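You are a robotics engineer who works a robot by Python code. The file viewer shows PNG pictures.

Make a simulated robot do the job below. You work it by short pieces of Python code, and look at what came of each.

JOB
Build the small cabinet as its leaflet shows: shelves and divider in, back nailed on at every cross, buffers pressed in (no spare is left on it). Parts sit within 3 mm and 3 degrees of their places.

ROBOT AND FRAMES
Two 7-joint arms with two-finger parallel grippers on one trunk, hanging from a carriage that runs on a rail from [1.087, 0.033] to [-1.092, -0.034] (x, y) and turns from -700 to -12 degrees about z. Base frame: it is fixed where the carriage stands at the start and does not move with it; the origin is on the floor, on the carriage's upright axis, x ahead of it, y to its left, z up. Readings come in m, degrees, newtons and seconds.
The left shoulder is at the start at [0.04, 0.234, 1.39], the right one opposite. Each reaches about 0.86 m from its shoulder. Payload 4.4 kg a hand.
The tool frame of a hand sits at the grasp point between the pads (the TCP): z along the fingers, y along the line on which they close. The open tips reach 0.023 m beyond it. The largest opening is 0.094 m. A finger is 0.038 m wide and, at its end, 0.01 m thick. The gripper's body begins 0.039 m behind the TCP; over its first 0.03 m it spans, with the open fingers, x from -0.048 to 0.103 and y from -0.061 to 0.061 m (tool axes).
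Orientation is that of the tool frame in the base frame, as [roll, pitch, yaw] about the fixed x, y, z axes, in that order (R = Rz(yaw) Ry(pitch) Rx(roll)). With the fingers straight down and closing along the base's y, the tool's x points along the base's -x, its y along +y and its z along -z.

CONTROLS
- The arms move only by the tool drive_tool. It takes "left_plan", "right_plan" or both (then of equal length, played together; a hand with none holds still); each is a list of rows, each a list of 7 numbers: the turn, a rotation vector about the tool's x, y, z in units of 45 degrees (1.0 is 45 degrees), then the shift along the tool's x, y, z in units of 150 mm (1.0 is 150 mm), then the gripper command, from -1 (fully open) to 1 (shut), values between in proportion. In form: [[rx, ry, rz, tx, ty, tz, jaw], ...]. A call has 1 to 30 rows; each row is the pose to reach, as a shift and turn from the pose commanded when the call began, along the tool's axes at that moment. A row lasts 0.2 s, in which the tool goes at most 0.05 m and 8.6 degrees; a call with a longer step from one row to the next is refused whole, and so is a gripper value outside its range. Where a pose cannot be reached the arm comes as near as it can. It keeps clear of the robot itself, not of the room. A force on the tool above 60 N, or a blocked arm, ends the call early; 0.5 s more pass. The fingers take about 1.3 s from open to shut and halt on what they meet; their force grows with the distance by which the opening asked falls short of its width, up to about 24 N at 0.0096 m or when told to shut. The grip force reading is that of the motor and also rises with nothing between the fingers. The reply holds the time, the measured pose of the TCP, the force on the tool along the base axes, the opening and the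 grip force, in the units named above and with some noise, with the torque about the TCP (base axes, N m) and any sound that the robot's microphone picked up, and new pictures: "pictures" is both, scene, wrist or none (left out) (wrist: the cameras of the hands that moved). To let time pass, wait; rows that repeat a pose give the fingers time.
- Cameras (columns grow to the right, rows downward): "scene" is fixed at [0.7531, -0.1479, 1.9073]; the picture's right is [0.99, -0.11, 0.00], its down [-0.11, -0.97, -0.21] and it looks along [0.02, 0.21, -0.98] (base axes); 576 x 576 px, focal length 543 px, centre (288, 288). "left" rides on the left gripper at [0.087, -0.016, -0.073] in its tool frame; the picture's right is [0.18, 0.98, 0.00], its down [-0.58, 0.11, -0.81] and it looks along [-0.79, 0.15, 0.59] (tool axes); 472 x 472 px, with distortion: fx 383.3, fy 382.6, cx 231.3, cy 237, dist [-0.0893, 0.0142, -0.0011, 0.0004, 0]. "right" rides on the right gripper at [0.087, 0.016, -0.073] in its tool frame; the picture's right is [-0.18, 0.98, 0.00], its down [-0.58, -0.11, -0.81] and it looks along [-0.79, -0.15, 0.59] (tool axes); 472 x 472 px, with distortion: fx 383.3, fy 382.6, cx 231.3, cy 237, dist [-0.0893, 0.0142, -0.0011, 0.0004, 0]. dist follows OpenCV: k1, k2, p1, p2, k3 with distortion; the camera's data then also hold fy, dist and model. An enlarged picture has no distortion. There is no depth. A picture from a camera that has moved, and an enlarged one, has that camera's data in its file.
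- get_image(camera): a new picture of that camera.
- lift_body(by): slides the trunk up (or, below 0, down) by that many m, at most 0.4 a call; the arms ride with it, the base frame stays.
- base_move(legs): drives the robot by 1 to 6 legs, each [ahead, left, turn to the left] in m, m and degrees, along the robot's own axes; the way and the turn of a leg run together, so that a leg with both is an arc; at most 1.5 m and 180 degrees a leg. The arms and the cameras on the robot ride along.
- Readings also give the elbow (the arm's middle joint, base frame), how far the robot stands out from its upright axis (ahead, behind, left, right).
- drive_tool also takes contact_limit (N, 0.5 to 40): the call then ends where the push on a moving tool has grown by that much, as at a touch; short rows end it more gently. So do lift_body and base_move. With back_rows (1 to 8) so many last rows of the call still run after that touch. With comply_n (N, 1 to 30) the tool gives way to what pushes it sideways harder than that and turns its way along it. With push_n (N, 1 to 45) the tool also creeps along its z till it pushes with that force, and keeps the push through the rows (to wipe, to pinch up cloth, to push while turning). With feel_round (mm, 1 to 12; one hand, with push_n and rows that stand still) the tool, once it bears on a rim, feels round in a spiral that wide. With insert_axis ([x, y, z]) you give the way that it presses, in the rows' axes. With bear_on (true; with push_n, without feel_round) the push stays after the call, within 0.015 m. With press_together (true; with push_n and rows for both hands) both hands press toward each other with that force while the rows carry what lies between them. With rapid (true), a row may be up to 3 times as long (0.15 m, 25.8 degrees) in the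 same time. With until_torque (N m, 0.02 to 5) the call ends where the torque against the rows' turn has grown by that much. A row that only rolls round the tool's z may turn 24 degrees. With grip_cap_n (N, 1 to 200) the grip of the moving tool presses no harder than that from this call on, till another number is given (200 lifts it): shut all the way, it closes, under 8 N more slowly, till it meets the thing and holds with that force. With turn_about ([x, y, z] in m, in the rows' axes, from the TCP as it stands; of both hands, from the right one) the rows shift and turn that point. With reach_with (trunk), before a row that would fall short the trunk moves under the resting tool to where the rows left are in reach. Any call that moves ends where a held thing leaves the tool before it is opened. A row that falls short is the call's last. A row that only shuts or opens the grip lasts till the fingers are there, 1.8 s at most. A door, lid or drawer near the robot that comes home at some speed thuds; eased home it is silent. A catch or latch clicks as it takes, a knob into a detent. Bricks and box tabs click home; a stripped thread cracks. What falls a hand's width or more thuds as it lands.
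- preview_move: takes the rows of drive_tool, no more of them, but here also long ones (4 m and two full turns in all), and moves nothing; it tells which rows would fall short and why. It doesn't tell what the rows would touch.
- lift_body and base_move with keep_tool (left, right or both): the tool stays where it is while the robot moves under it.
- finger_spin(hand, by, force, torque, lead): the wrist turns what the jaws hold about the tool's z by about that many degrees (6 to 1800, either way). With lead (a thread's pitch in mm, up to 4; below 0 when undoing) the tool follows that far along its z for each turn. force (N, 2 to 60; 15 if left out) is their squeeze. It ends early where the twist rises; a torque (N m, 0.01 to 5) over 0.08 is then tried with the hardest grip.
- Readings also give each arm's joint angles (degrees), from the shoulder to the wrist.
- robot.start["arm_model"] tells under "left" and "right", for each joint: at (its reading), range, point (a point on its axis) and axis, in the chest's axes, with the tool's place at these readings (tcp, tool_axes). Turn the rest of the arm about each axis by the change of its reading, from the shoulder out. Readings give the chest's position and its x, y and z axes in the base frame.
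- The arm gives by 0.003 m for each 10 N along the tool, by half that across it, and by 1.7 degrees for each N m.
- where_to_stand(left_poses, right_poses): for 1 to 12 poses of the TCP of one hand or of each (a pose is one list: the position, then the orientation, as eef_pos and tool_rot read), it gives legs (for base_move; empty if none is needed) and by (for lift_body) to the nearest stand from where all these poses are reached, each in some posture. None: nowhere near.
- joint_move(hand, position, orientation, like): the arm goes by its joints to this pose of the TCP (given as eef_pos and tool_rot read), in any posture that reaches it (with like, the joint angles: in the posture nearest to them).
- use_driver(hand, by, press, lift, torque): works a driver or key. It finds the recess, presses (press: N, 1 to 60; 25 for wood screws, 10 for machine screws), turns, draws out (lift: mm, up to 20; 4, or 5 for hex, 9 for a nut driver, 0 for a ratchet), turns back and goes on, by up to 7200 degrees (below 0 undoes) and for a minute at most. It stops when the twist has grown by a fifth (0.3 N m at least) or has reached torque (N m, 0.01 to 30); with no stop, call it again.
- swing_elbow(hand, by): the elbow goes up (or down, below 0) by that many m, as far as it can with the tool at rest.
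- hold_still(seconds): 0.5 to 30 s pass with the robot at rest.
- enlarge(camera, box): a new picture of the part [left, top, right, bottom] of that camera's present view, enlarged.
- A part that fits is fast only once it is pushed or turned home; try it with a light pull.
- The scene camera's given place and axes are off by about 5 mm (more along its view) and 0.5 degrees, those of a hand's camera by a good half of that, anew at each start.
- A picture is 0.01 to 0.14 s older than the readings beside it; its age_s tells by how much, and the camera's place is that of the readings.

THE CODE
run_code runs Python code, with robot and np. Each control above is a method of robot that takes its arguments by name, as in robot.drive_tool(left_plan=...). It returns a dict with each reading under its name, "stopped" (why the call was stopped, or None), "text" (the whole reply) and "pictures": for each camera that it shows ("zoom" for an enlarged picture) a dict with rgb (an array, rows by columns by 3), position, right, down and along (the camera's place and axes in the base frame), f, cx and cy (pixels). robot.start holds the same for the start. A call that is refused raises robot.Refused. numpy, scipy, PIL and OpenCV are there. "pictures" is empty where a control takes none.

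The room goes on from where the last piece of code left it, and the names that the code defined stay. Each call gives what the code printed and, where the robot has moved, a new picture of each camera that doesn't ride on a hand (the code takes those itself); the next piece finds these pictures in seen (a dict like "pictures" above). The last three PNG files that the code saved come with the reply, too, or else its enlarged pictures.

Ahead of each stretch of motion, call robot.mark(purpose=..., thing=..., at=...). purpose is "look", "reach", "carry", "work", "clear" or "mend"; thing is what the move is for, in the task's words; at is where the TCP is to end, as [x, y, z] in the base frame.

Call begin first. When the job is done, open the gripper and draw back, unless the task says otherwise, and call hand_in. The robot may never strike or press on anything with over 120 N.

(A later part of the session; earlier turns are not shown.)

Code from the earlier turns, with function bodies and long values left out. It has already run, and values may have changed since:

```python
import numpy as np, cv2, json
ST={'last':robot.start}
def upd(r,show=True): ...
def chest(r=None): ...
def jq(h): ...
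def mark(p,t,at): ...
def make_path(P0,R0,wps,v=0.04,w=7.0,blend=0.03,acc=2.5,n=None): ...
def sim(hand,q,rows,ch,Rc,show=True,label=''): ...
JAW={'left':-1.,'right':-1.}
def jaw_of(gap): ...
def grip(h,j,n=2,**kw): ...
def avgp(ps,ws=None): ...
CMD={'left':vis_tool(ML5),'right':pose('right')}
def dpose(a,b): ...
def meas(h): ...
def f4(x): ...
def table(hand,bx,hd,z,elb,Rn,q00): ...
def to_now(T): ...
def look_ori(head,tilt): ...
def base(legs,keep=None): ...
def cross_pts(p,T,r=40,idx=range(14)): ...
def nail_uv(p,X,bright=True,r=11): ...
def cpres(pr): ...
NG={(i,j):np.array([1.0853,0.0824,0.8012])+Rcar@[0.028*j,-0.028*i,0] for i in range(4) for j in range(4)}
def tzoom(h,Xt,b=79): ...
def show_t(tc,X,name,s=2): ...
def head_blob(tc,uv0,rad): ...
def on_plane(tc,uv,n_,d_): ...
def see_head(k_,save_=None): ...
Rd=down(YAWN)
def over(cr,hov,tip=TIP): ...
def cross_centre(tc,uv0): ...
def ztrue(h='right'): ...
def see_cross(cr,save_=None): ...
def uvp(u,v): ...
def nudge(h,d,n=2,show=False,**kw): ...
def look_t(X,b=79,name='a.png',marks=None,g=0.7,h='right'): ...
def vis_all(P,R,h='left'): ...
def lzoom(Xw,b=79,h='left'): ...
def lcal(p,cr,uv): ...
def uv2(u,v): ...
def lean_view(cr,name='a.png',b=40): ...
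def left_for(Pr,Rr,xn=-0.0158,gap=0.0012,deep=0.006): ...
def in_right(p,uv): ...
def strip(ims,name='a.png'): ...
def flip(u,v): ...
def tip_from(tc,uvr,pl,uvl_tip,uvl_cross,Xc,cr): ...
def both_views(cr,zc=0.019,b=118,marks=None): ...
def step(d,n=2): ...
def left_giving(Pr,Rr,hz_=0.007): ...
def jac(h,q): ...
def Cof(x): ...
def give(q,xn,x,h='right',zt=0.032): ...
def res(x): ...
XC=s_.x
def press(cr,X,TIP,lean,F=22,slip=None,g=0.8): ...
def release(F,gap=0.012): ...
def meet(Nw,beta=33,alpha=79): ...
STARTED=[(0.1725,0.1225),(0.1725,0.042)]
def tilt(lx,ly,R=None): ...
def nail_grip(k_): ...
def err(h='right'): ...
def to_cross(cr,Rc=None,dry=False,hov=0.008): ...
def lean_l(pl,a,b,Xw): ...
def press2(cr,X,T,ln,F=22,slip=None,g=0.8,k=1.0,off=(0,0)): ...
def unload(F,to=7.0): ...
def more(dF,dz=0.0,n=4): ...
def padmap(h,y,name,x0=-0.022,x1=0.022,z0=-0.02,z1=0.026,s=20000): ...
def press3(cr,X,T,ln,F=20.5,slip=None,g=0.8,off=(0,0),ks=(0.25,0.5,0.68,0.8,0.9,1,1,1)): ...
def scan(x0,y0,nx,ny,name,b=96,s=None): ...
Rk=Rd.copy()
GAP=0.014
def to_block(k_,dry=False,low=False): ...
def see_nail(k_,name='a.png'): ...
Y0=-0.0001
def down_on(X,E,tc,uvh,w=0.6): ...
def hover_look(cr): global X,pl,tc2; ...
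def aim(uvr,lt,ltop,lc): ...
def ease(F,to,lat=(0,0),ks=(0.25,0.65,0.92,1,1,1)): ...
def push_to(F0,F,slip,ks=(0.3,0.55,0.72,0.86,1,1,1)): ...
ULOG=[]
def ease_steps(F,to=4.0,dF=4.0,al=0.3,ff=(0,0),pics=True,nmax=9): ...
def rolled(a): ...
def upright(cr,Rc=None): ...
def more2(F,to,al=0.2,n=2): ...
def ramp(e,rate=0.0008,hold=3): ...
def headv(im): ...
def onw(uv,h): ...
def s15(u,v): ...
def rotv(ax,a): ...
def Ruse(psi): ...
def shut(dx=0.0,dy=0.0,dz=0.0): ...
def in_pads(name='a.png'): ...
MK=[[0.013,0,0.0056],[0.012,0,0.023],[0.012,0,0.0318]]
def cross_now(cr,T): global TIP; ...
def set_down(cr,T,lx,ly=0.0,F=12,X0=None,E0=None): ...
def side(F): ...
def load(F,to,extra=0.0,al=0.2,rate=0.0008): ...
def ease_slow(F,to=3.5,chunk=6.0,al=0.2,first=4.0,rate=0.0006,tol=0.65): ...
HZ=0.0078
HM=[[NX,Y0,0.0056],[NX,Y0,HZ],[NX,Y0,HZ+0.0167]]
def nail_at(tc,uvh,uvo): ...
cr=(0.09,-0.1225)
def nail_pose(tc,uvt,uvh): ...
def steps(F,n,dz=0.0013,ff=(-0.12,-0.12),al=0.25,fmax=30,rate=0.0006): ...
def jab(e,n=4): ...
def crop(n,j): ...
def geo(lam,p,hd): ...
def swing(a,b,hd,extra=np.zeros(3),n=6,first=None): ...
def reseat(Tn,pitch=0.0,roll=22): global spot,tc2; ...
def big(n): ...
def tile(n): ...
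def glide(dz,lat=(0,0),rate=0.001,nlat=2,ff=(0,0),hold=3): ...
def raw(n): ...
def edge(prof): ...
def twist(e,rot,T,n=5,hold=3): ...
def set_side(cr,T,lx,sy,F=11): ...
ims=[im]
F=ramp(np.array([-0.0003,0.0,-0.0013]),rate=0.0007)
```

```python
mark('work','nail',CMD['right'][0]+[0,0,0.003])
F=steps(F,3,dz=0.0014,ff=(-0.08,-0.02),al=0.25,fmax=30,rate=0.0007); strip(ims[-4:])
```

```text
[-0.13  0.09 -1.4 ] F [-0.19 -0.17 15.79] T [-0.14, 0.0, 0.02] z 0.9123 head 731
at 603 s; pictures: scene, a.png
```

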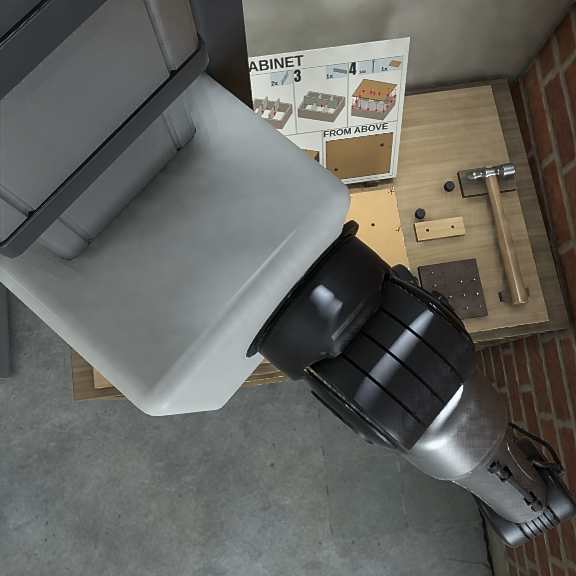

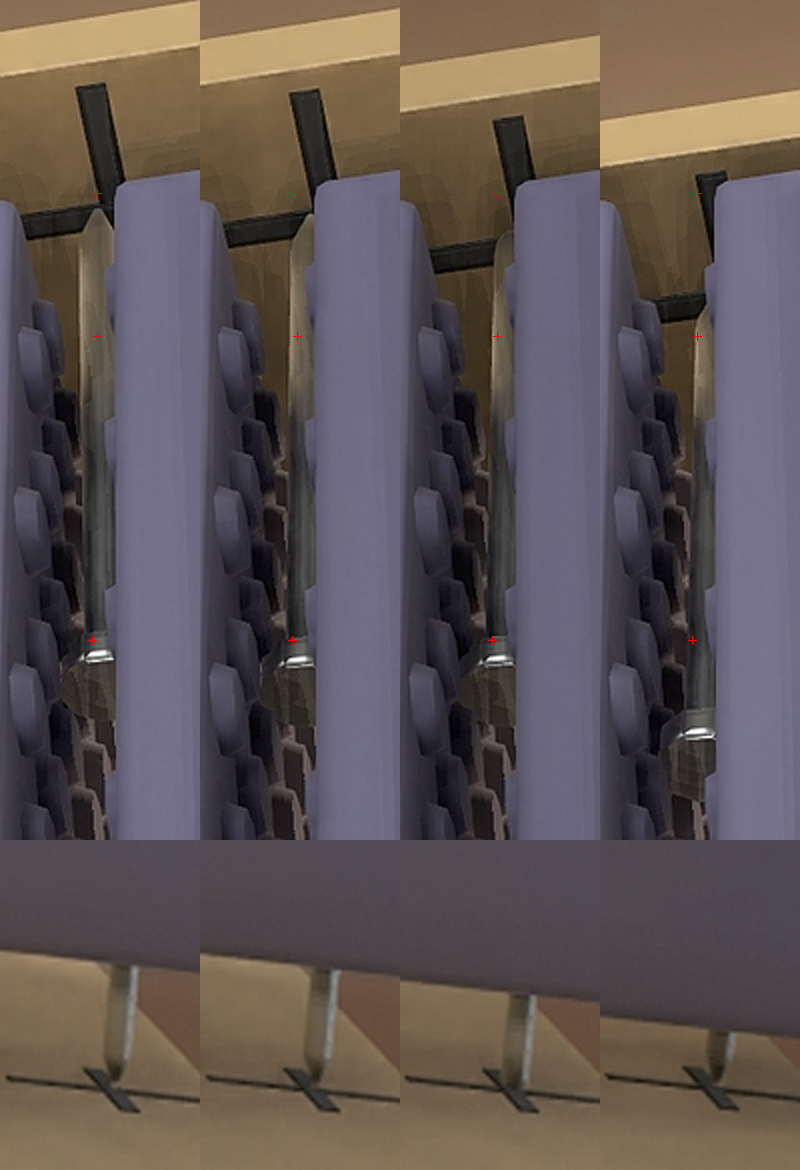

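```python
tc2=look_t([0.012,0,0.014],118,'a.png',marks=[[0.0104,Y0,0.0023],[0.0104,Y0,0.0285]]); pl=lean_view(cr,'b.png',30)
print(give(jq('right'),0.0105,XC)[0],XC,jq('right'))
```

```text
[-0.0713 -0.0513 -0.3422] [-7.6955 -7.2502 -4.7959 -8.2547 -3.7813 -9.1971] [  4.1  45.4 -68.  111.4  20.5 -70.8  17.8]
at 603 s; pictures: a.png, b.png
```

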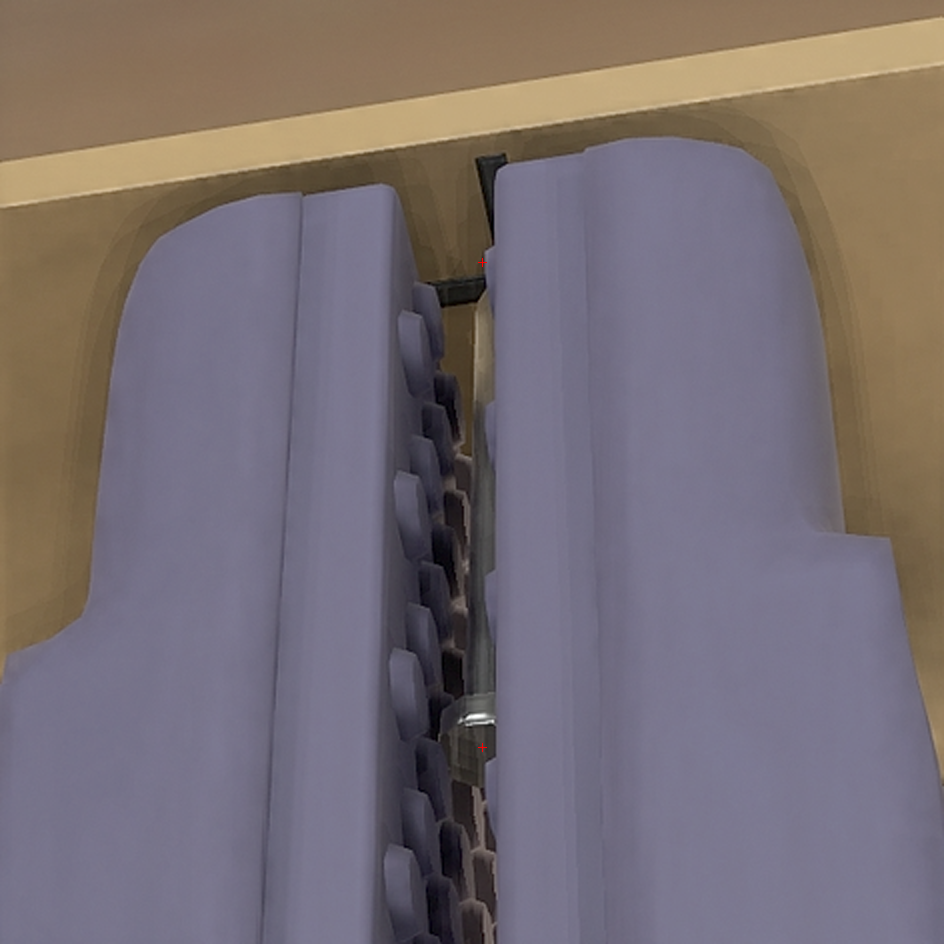

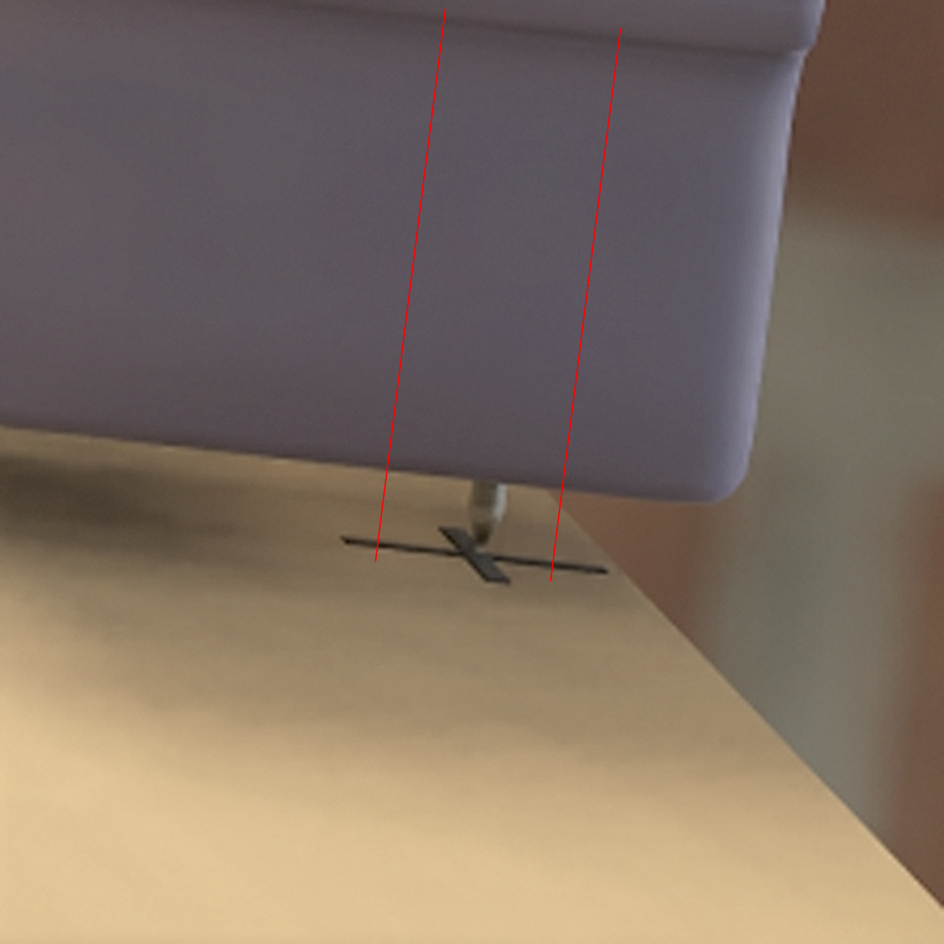

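```python
nail_pose(tc2,(492,282),(482,748))
reseat(np.array([0.0096,-0.001,0.0352]),-3.0,22)
```

```text
tip [10.   0.2 27.7] head [11.2  0.   1.5]
tip [10.5  0.3 27. ] head [11.9  0.2  0.9]
tip [11.   0.4 26.3] head [12.6  0.3  0.2]
err [-0.  -0.7 -1. ] height error 0.6 [-0.6, 0.7, -0.7] None
at 606 s; pictures: scene, a.png, b.png
```

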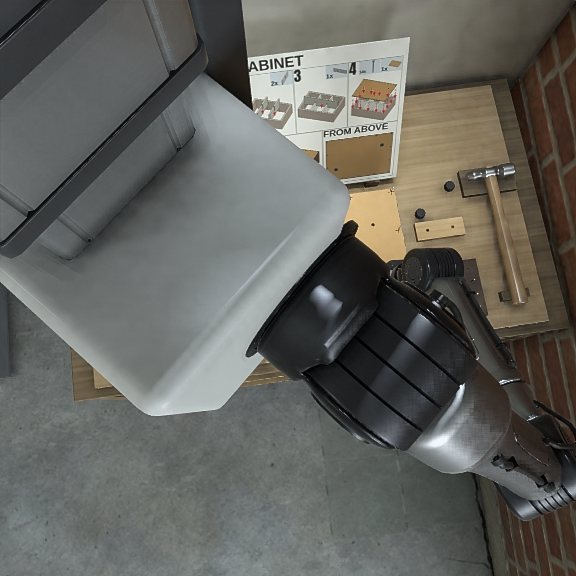

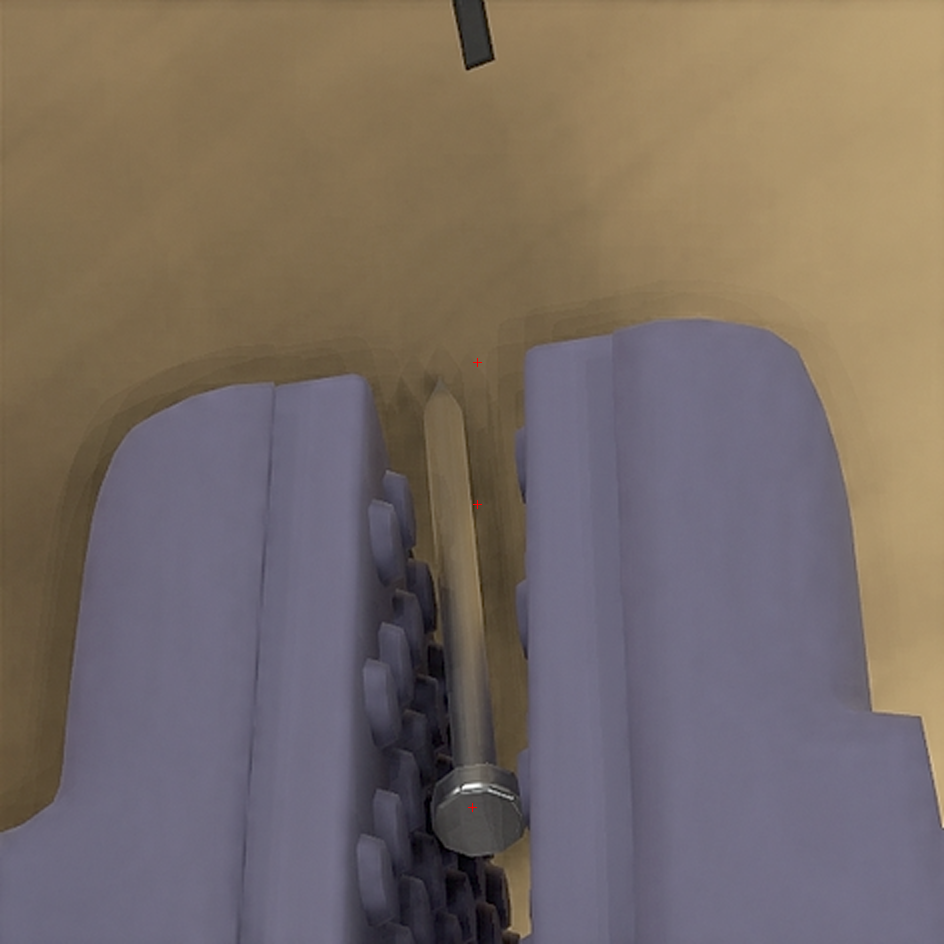

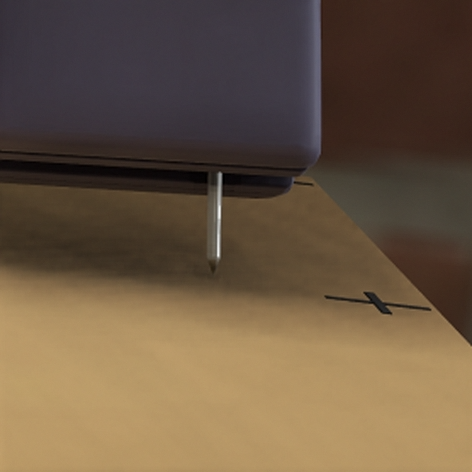

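```python
nail_pose(tc2,(440,378),(478,822))
r=robot.drive_tool(right_plan=[[0,0,0,0,0,0,1]]*2,grip_cap_n=200,pictures='none'); upd(r,False); JAW['right']=1.0; print(r['right_finger_gap'])
TIP=np.array([0.0088,-0.0005,0.0350]); upright(cr); hover_look(cr)
```

```text
tip [ 9.4 -2.1 34.7] head [ 9.4 -0.4  8.6]
tip [ 9.9 -2.  34. ] head [10.  -0.3  7.9]
tip [10.4 -1.8 33.3] head [10.7 -0.2  7.2]
0.0022
err [ 0.5 -1.3  1.6] 0.0022
cross in tool [ 9.1  1.4 40.8] expected [ 8.8 -1.2 40.8] score 0.76
at 609 s; pictures: scene, b.png, a.png
```

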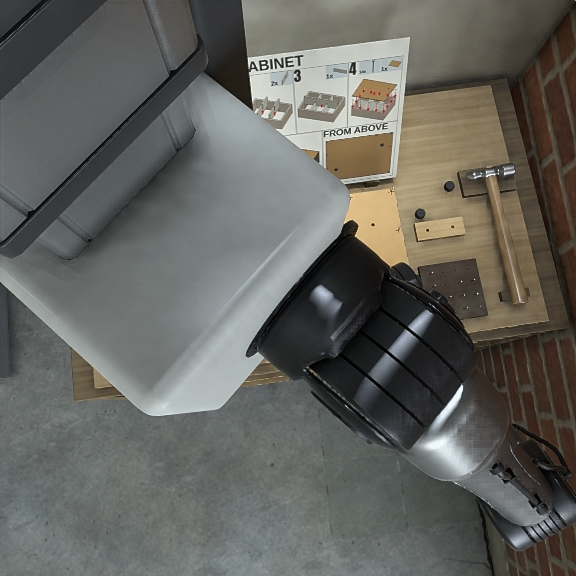

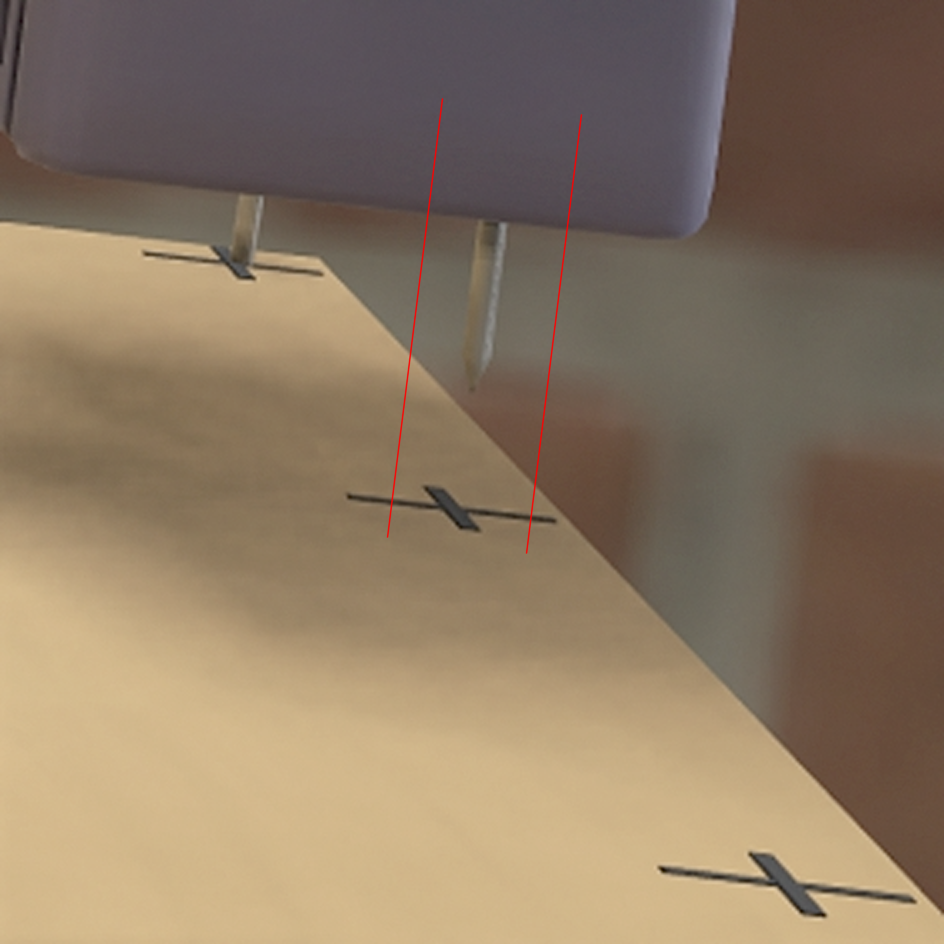

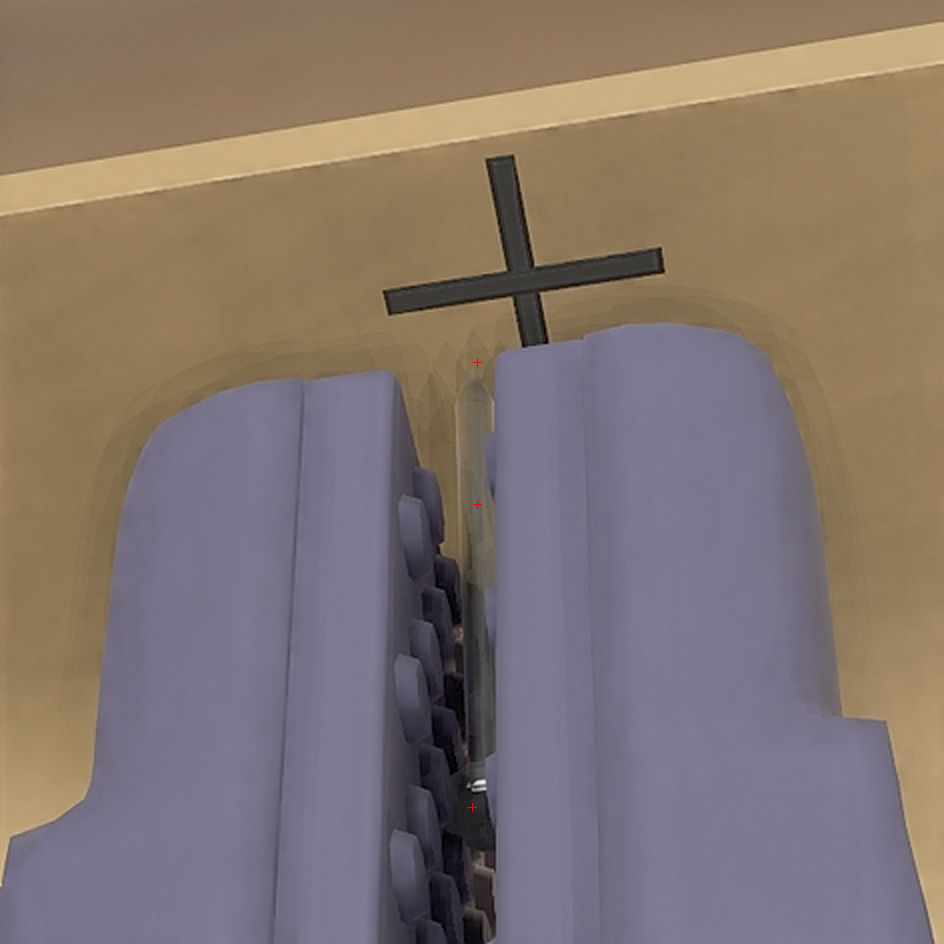

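```python
T_,lx=aim((474,367),(472,390),(493,223),(452,508))
print('head',((T_-0.0262*np.array([np.sin(lx),0,np.cos(lx)]))*1000).round(1))
GV=np.array([0.055,0.05,0.35])*0.001
F,im=set_side(cr,T_,lx,-0.2,F=15.5); ims=[im]; strip(ims); pl=lean_view(cr,'b.png',30)
```

```text
tip [ 9.9  -0.54 34.18] cross [ 9.11  1.44 40.82] lean -0.0
head [ 9.9 -0.5  8. ]
near: cross-tip (world) [-0.6 -0.7 -3.1] err [ 0.4 -0.5 -0.2] 0.76 [0.7, -0.3, 0.4]
down F [ 0.41  0.67 14.38] head 616
at 611 s; pictures: scene, a.png, b.png
```

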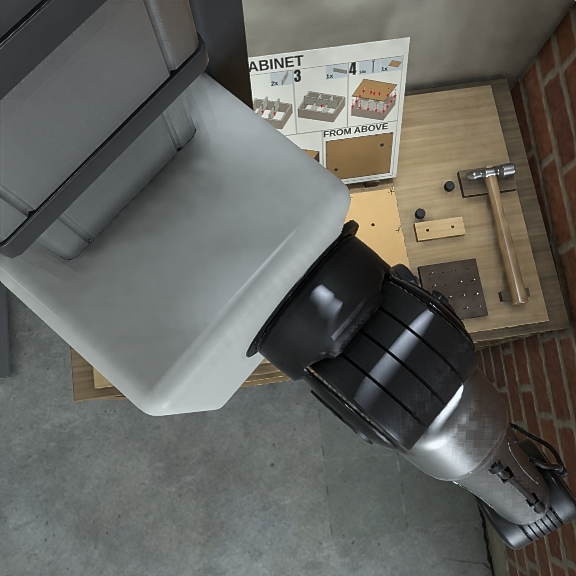

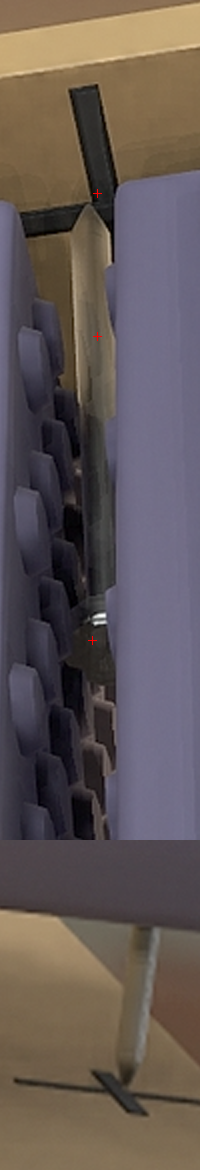

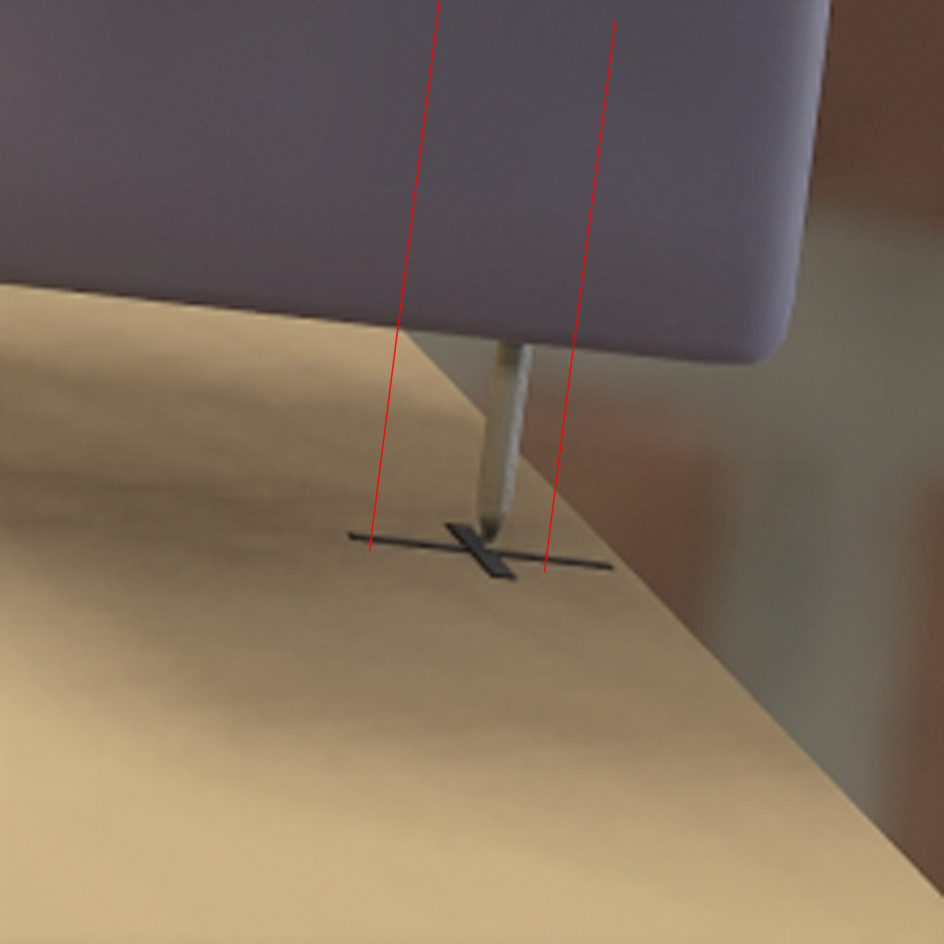

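```python
def stroke(F,slip,gv=None,Fe=38,extra=1.5,rate=1.3,lat=(0,0)):
    """one unbroken press: slip to the catch, load up, and sink; all in mm"""
    gv=(GV if gv is None else gv)*1000
    a=np.array([0,0,0.]); b=-gv*max(0,15.7-F[2])+[lat[0],lat[1],-slip]; c=b-gv*(Fe-15.7)+[0,0,-Fe/14.6]; d=c+[0,0,-extra]
    K=np.array([a,b,c,d]); n=int(round(-d[2]/rate)); zs_=np.linspace(0,-d[2],n+1)[1:]
    pts=[np.array([np.interp(z,-K[:,2],K[:,j]) for j in range(3)])*0.001 for z in zs_]; pts+=[pts[-1]]*3
    P,R=CMD['right']; mark('work','nail',P+pts[-1]+np.array([0,0,gv[2]*Fe*0.001]))
    r=robot.drive_tool(right_plan=[[0,0,0,*(R.T@x/0.15),1] for x in pts],pictures='none'); upd(r,False); CMD['right']=(P+pts[-1],R)
    F=np.array(r['right_mean force']); ims.append(both_views(cr,marks=MK)); ULOG.append((cr,pts[-1],F,'stroke'))
    print('stroke',(pts[-1]*1000).round(1),'F',F,'z',r['right_eef_pos'][2],'head',headv(ims[-1]),r['stopped'] or ''); return F
F=stroke(F,2.5); strip(ims); pl=lean_view(cr,'b.png',30)
```

```text
stroke [ -1.3  -1.2 -14.9] F [ 0.61 -3.   25.15] z 0.9079 head 825
at 614 s; pictures: scene, a.png, b.png
```

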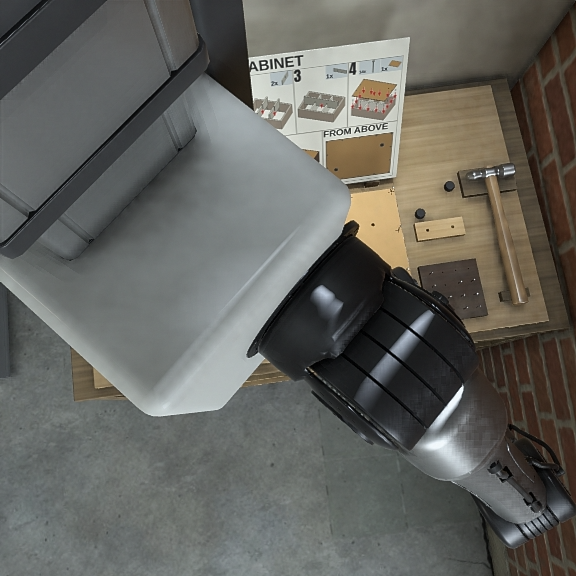

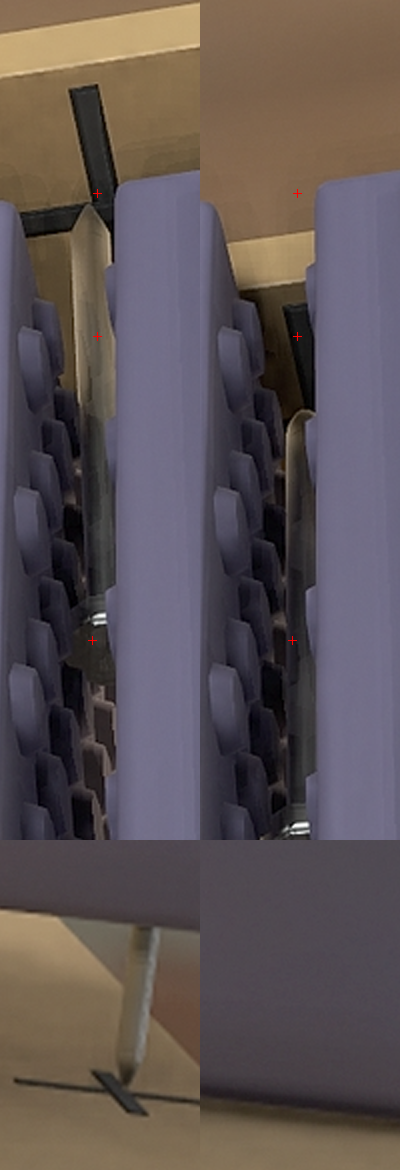

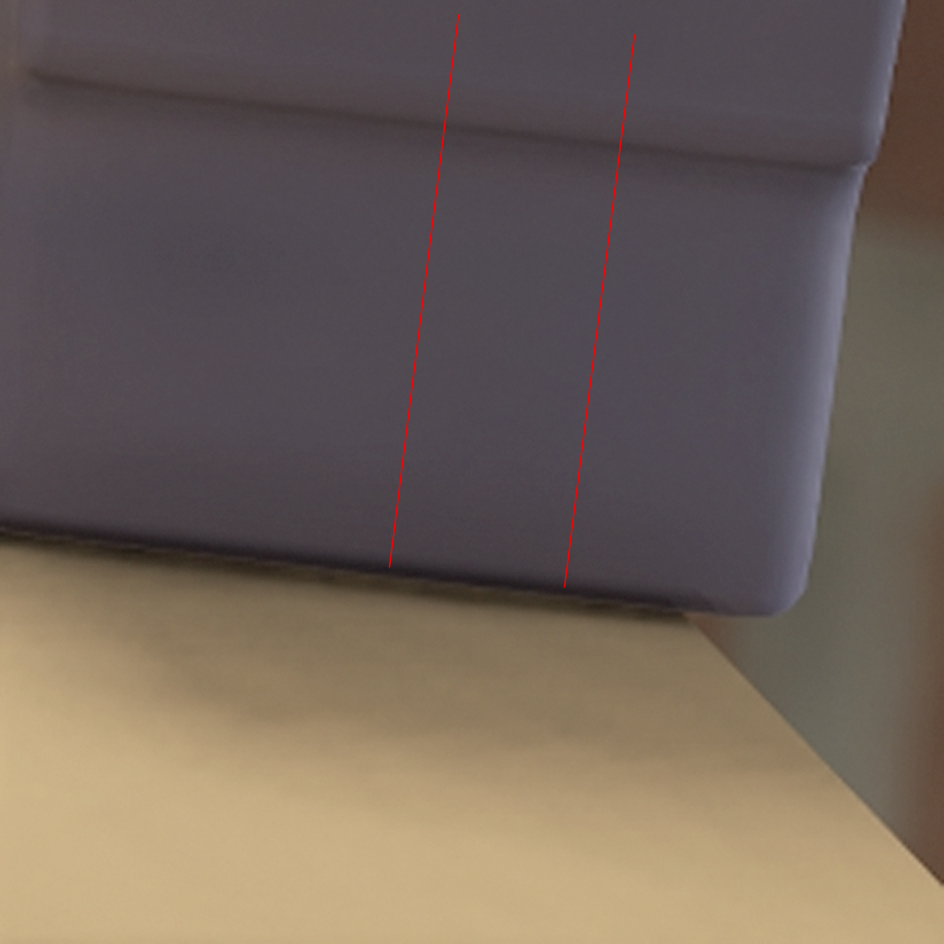

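```python
tc2=look_t([0.009,0,0.010],100,'a.png',marks=[[0.0099,Y0,-0.0023],[0.008,Y0,0.0235]],g=0.6)
X1,E1,s,_,_=cross_now(cr,np.array([0.008,0,0.0235])); print(X1*1000,E1*1000,s)
tc3=look_t([0.008,0,0.022],40,'b.png',g=0.55)
```

```text
[-4.8644 -3.2634 23.0371] [ 0.253  -3.6136 -9.2978] 0.1833003
at 614 s; pictures: a.png, b.png
```

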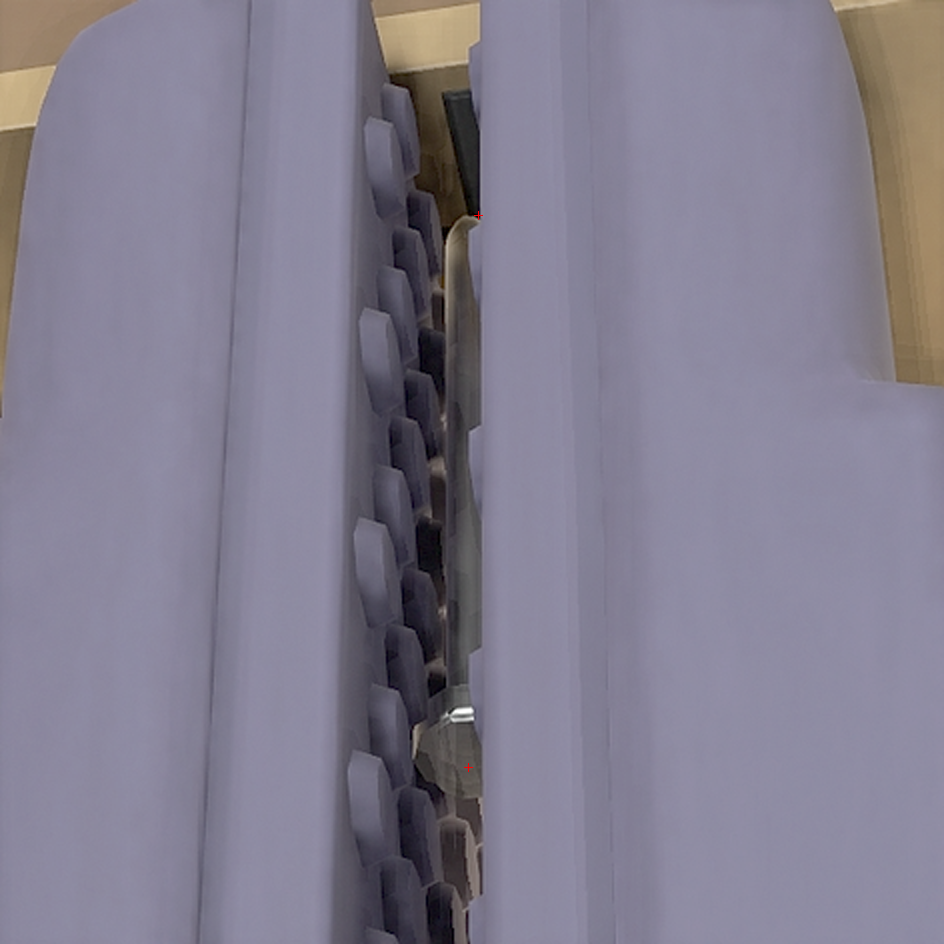

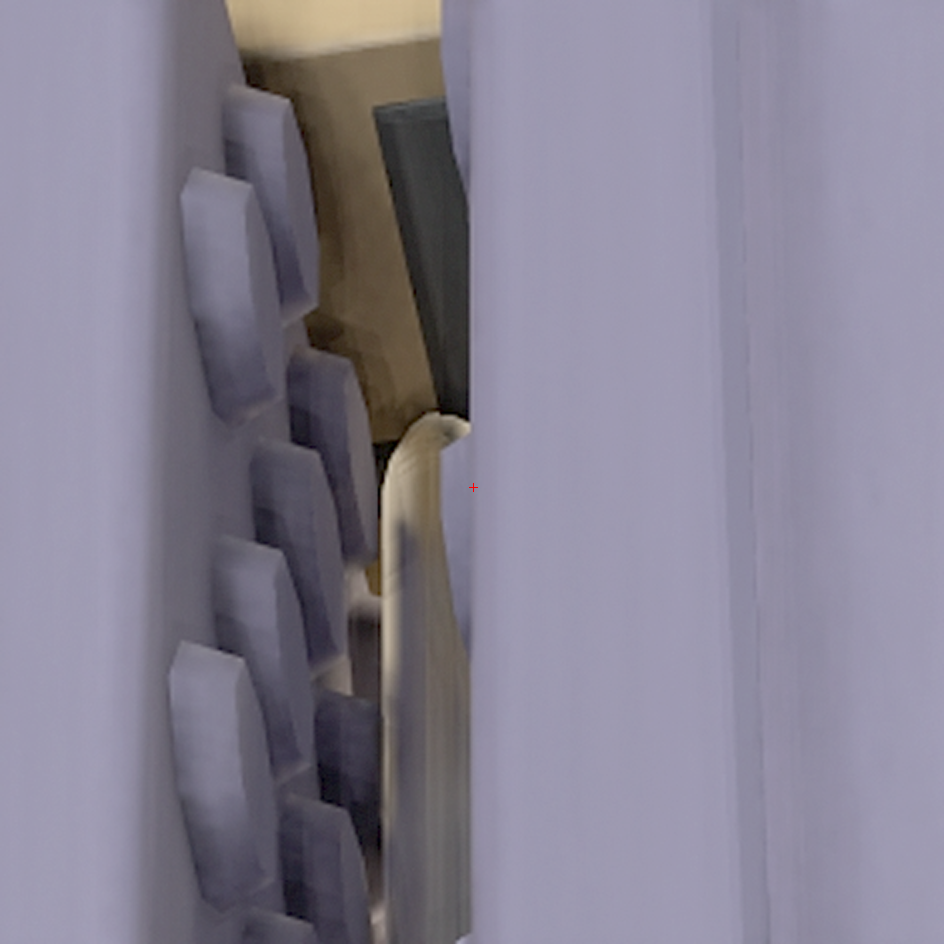

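```python
mark('clear','nail',CMD['right'][0]+[0,0,0.05])
r=grip('right',jaw_of(GAP),1,pictures='none')
tc2=look_t([0.009,0,0.010],140,'a.png',marks=[[0.0099,Y0,-0.0023],[0.008,Y0,0.0235]],g=0.6); print(err()*1000)
```

```text
t=615.4 stopped=None base=[0.6417, 0.0219, 42.7] chest_z=1.4924
 right: p=[0.9286, -0.0025, 0.9094] rot=[-179.9, 0.1, -88.0] F=[-1.3, -0.3, 0.5] T=[0.01, 0.0, 0.0] gap=0.0144 grip=0.0 q=[3.8, 45.3, -68.2, 110.8, 20.1, -69.9, 17.6] elb=[1.0185, -0.2843, 1.2075]
 extra: {'left_mean force': [-0.04, -0.05, -0.18], 'right_mean force': [0.59, 0.02, -0.05], "right joints allow a turn about the tool's z of": [230.0, -240.0]}
[ -0.3085  -1.6256 -10.0912]
at 615 s; pictures: scene, a.png
```

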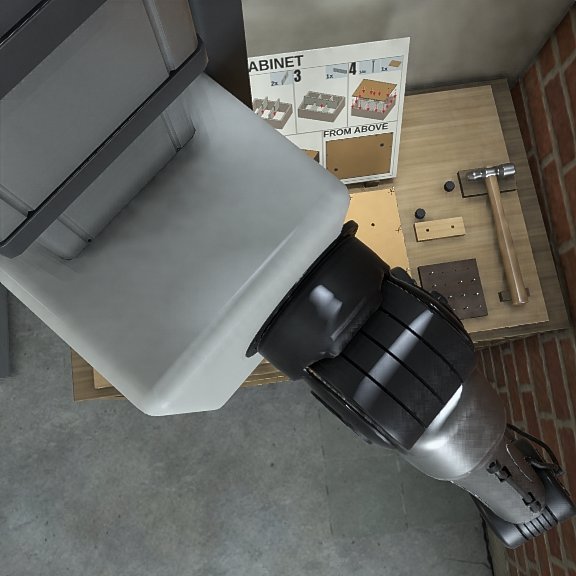

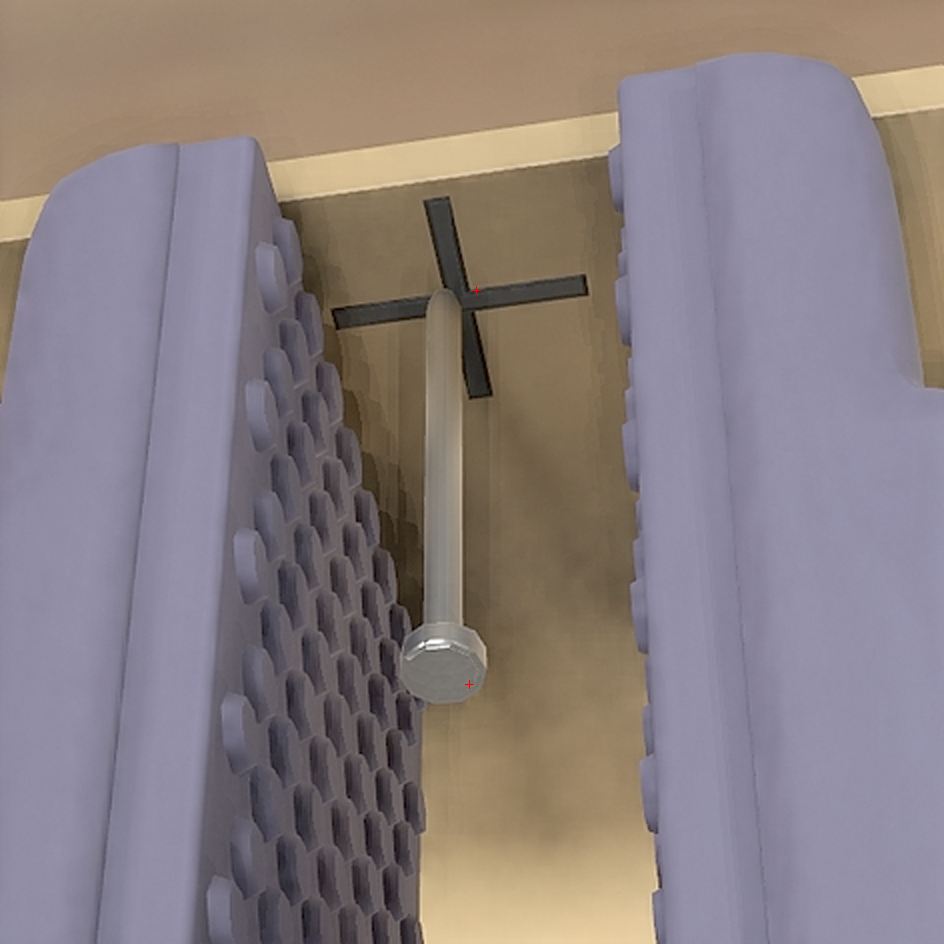

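```python
Pm,Rm=avgp(list(meas('right'))); CMD['right']=(Pm,Rd); print(Pm,dpose((Pm,Rm),CMD['right']))
STARTED.append(cr) if isinstance(STARTED,list) else STARTED.add(cr); print(STARTED)
print({k_:v.round(4) for k_,v in NG.items()}); print(HM, Rk.round(3))
TIP=np.array([0.0113,-0.0003,0.034])
for c in [(0,-0.1225),(-0.09,-0.1225),(0.09,0.1225),(0,0.1225),(-0.09,0.1225),(-0.1725,-0.1225),(-0.1725,-0.042),(-0.1725,0.042),(-0.1725,0.1225)]:
    rows=make_path(*CMD['right'],[(CMD['right'][0]+[0,0,0.05],Rd),(over(c,0.04,TIP),Rd),(over(c,-0.01,TIP),Rd)])
    q_=sim('right',jq('right'),rows,*chest(),label=str(c)); print('   give',(Rd@give(q_,0.0113,XC)[0]).round(3))
```

```text
[ 0.9283 -0.0022  0.9089] (array([0., 0., 0.]), array([ 0.08, -0.13,  0.12]))
[(0.1725, 0.1225), (0.1725, 0.042), (0.1725, -0.042), (0.1725, -0.1225), (0.09, -0.1225)]
{(0, 0): array([1.0853, 0.0824, 0.8012]), (0, 1): array([1.1133, 0.0833, 0.8012]), (0, 2): array([1.1413, 0.0842, 0.8012]), (0, 3): array([1.1693, 0.0851, 0.8012]), (1, 0): array([1.0862, 0.0544, 0.8012]), (1, 1): array([1.1142, 0.0553, 0.8012]), (1, 2): array([1.1422, 0.0562, 0.8012]), (1, 3): array([1.1701, 0.0571, 0.8012]), (2, 0): array([1.0871, 0.0264, 0.8012]), (2, 1): array([1.1151, 0.0273, 0.8012]), (2, 2): array([1.1431, 0.0282, 0.8012]), (2, 3): array([1.171 , 0.0291, 0.8012]), (3, 0): array([ 1.088 , -0.0016,  0.8012]), (3, 1): array([ 1.116 , -0.0007,  0.8012]), (3, 2): array([1.1439, 0.0002, 0.8012]), (3, 3): array([1.1719, 0.0011, 0.8012])}
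[[0.013, -0.0001, 0.0056], [0.013, -0.0001, 0.0078], [0.013, -0.0001, 0.0245]] [[ 0.032 -0.999 -0.   ]
 [-0.999 -0.032 -0.   ]
 [ 0.     0.    -1.   ]]
(0, -0.1225) 8 rows q [ -1.  39. -72. 113.  10. -76.  25.] elb [ 0.973 -0.279  1.182] err 0.0 0.0 margin 22.0 j 4 {}
   give [0.006 0.063 0.337]
(-0.09, -0.1225) 10 rows q [ -6.  31. -78. 112.   0. -80.  31.] elb [ 0.919 -0.27   1.158] err 0.0 0.0 margin 21.0 j 4 {}
   give [-0.036  0.054  0.34 ]
(0.09, 0.1225) 12 rows q [ 23.  14. -67.  82.  27. -80.  11.] elb [ 0.981 -0.064  1.155] err 0.0 0.0 margin 25.0 j 4 {}
   give [0.044 0.157 0.405]
(0, 0.1225) 12 rows q [ 18.   8. -71.  85.  20. -83.  19.] elb [ 0.934 -0.059  1.138] err 0.0 0.0 margin 24.0 j 6 {}
   give [0.002 0.15  0.397]
(-0.09, 0.1225) 13 rows q [ 13.   2. -75.  84.  13. -85.  24.] elb [ 0.879 -0.051  1.128] err 0.0 0.0 margin 21.0 j 6 {}
   give [-0.038  0.143  0.397]
(-0.1725, -0.1225) 12 rows q [-11.  24. -83. 108.  -8. -83.  35.] elb [ 0.863 -0.259  1.143] err 0.0 0.0 margin 21.0 j 4 {}
   give [-0.071  0.048  0.349]
(-0.1725, -0.042) 12 rows q [ -5.  15. -82. 101.  -3. -86.  33.] elb [ 0.851 -0.19   1.123] err 0.0 0.0 margin 21.0 j 6 {}
   give [-0.067  0.079  0.362]
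(-0.1725, 0.042) 13 rows q [  2.   5. -80.  92.   2. -87.  31.] elb [ 0.838 -0.114  1.117] err 0.0 0.0 margin 19.0 j 6 {}
   give [-0.067  0.111  0.381]
(-0.1725, 0.1225) 15 rows q [  8.  -5. -79.  79.   7. -86.  29.] elb [ 0.823 -0.04   1.127] err 0.0 0.0 margin 18.0 j 2 {}
   give [-0.074  0.14   0.406]
at 615 s; pictures: none, as the robot has not moved
```

```python
NX=0.0113; HM=[[NX,Y0,0.0056],[NX,Y0,HZ],[NX,Y0,0.0245]]; MK=[[NX,0,0.0056],[0.012,0,0.023],[0.012,0,0.0318]]
k=(1,2); r=to_block(k); X,E,tc=see_nail(k)
pl=lean_view((0.09,-0.1225),'b.png',50)
```

```text
sim 14 rows q [ 22.  35. -63.  67.  45. -55. -16.] elb [ 1.058 -0.174  1.2  ] err 0.0 0.0 margin 26.0 j 4 {}
at block [1.1408, 0.0679, 0.8262] None
err [0.1 1.2 7.1] head in tool [ 9.3 -0.9 28.5] expected [11.2 -1.2 28.5] dia 3.28
at 619 s; pictures: scene, a.png, b.png
```

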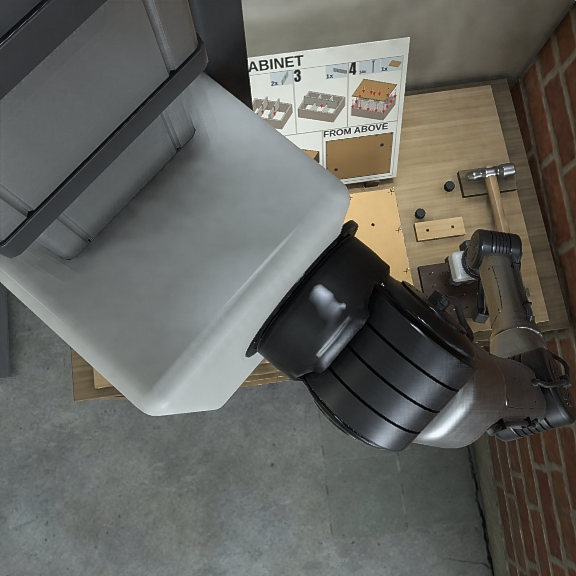

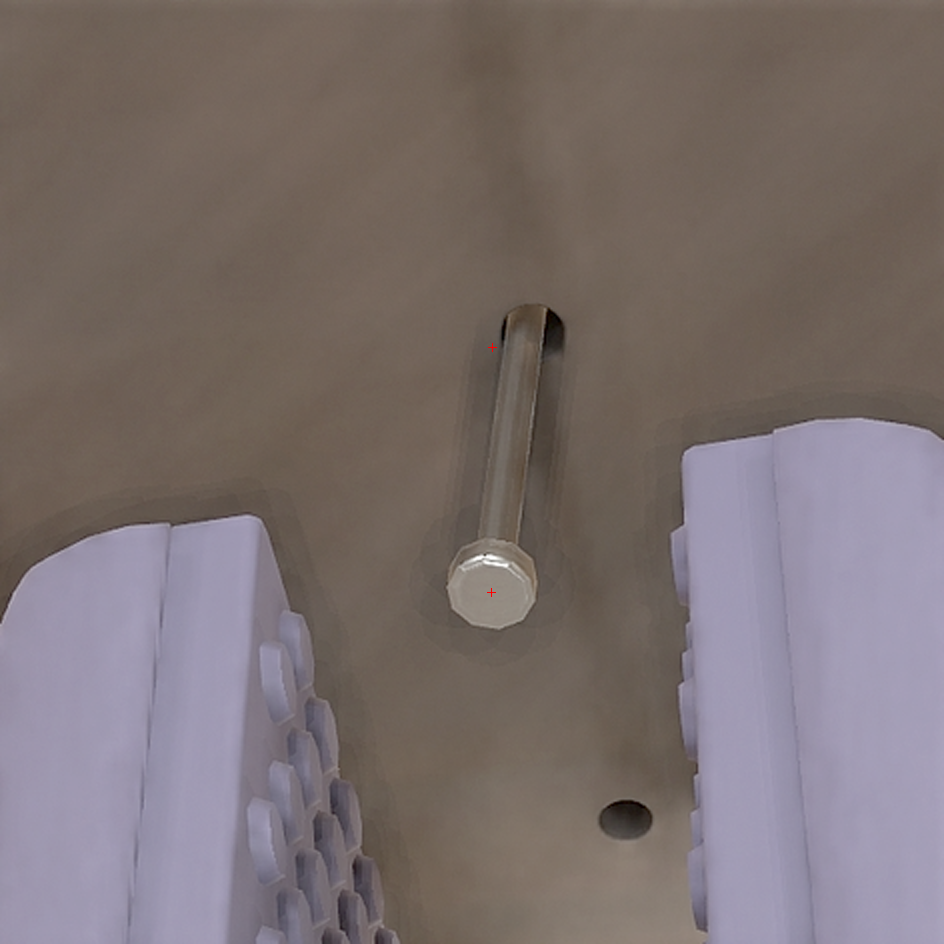

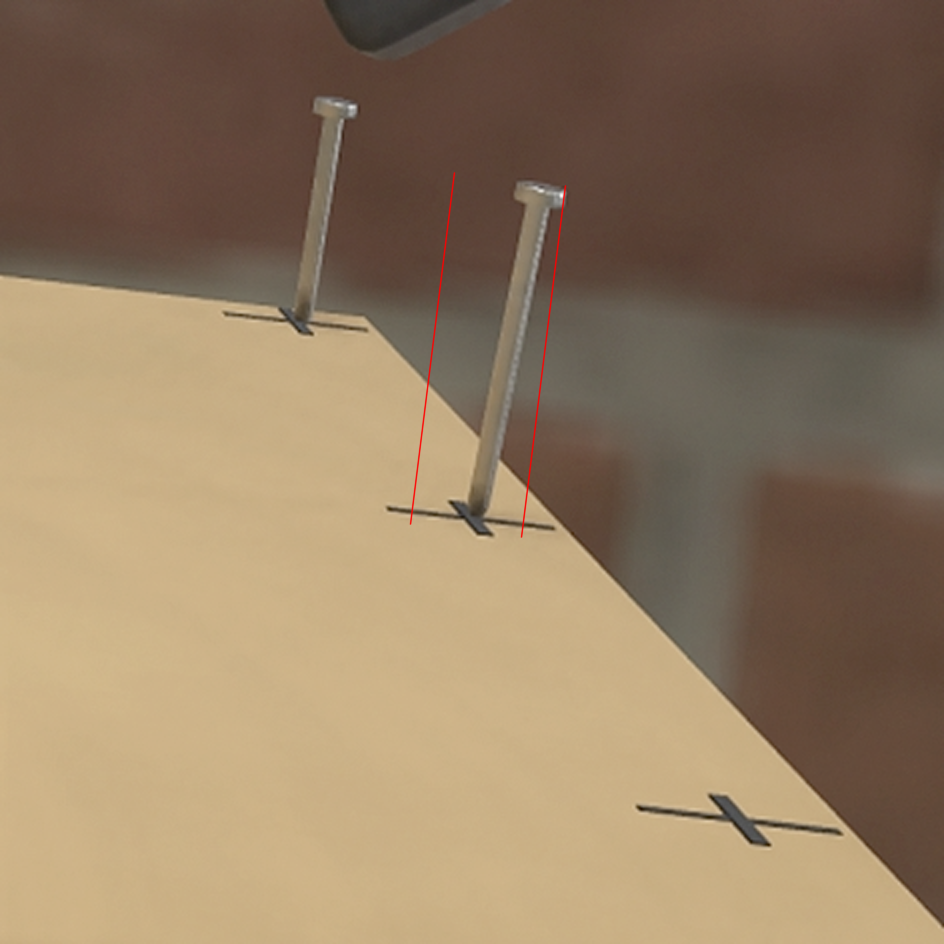

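```python
print(ST['last']['text']); print([ (x[0]-CMD['right'][0]).round(4) for x in meas('right')])
```

```text
time_s: 618.5
left_eef_pos: [0.5273, 0.0899, 0.96]
left_tool_rot: [-179.9, 32.2, 177.6]
left_contact_force: [0.2, -0.1, 0.5]
left_wrist_torque: [-0.01, -0.02, -0.02]
left_finger_gap: 0.0939
left_grasp_force: 0.1
left_joint angles: [-49.9, 37.8, -50.0, 117.1, -44.6, -33.6, 39.0]
left_elbow: [0.1972, 0.2201, 1.2732]
right_eef_pos: [1.1408, 0.0679, 0.8262]
right_tool_rot: [-179.9, 0.0, -88.0]
right_contact_force: [-0.2, -0.3, 0.3]
right_wrist_torque: [0.0, -0.02, -0.03]
right_finger_gap: 0.0144
right_grasp_force: 0.1
right_joint angles: [21.7, 34.2, -61.8, 65.8, 44.3, -54.8, -17.0]
right_elbow: [1.0515, -0.1711, 1.1962]
right joints allow a turn about the tool's z of: [250.0, -170.0]
trunk travel left (down, up): [-0.629, 0.141]
robot x, y, heading: [0.6417, 0.0219, 42.7]
stands out: [0.458, 0.264, 0.526, 0.503]
chest position: [0.6377, 0.0193, 1.4925]
chest axes: [[0.7335, 0.6797, 0.0], [-0.6797, 0.7335, 0.0], [0.0, 0.0, 1.0]]
[array([-0.001 ,  0.0004, -0.0088]), array([-0.0004, -0.0005, -0.0057]), array([-0.0021, -0.0004, -0.0068])]
at 619 s; pictures: none, as the robot has not moved
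```

```python
P,R=CMD['right']; CMD['right']=(P+[-0.0008,0,-0.0080],R)
X,E,tc=see_nail(k)
```

```text
err [ 0.2  0.4 -0.9] head in tool [10.9 -0.6 26.5] expected [11.2 -1.2 26.5] dia 3.24
at 619 s; pictures: a.png
```

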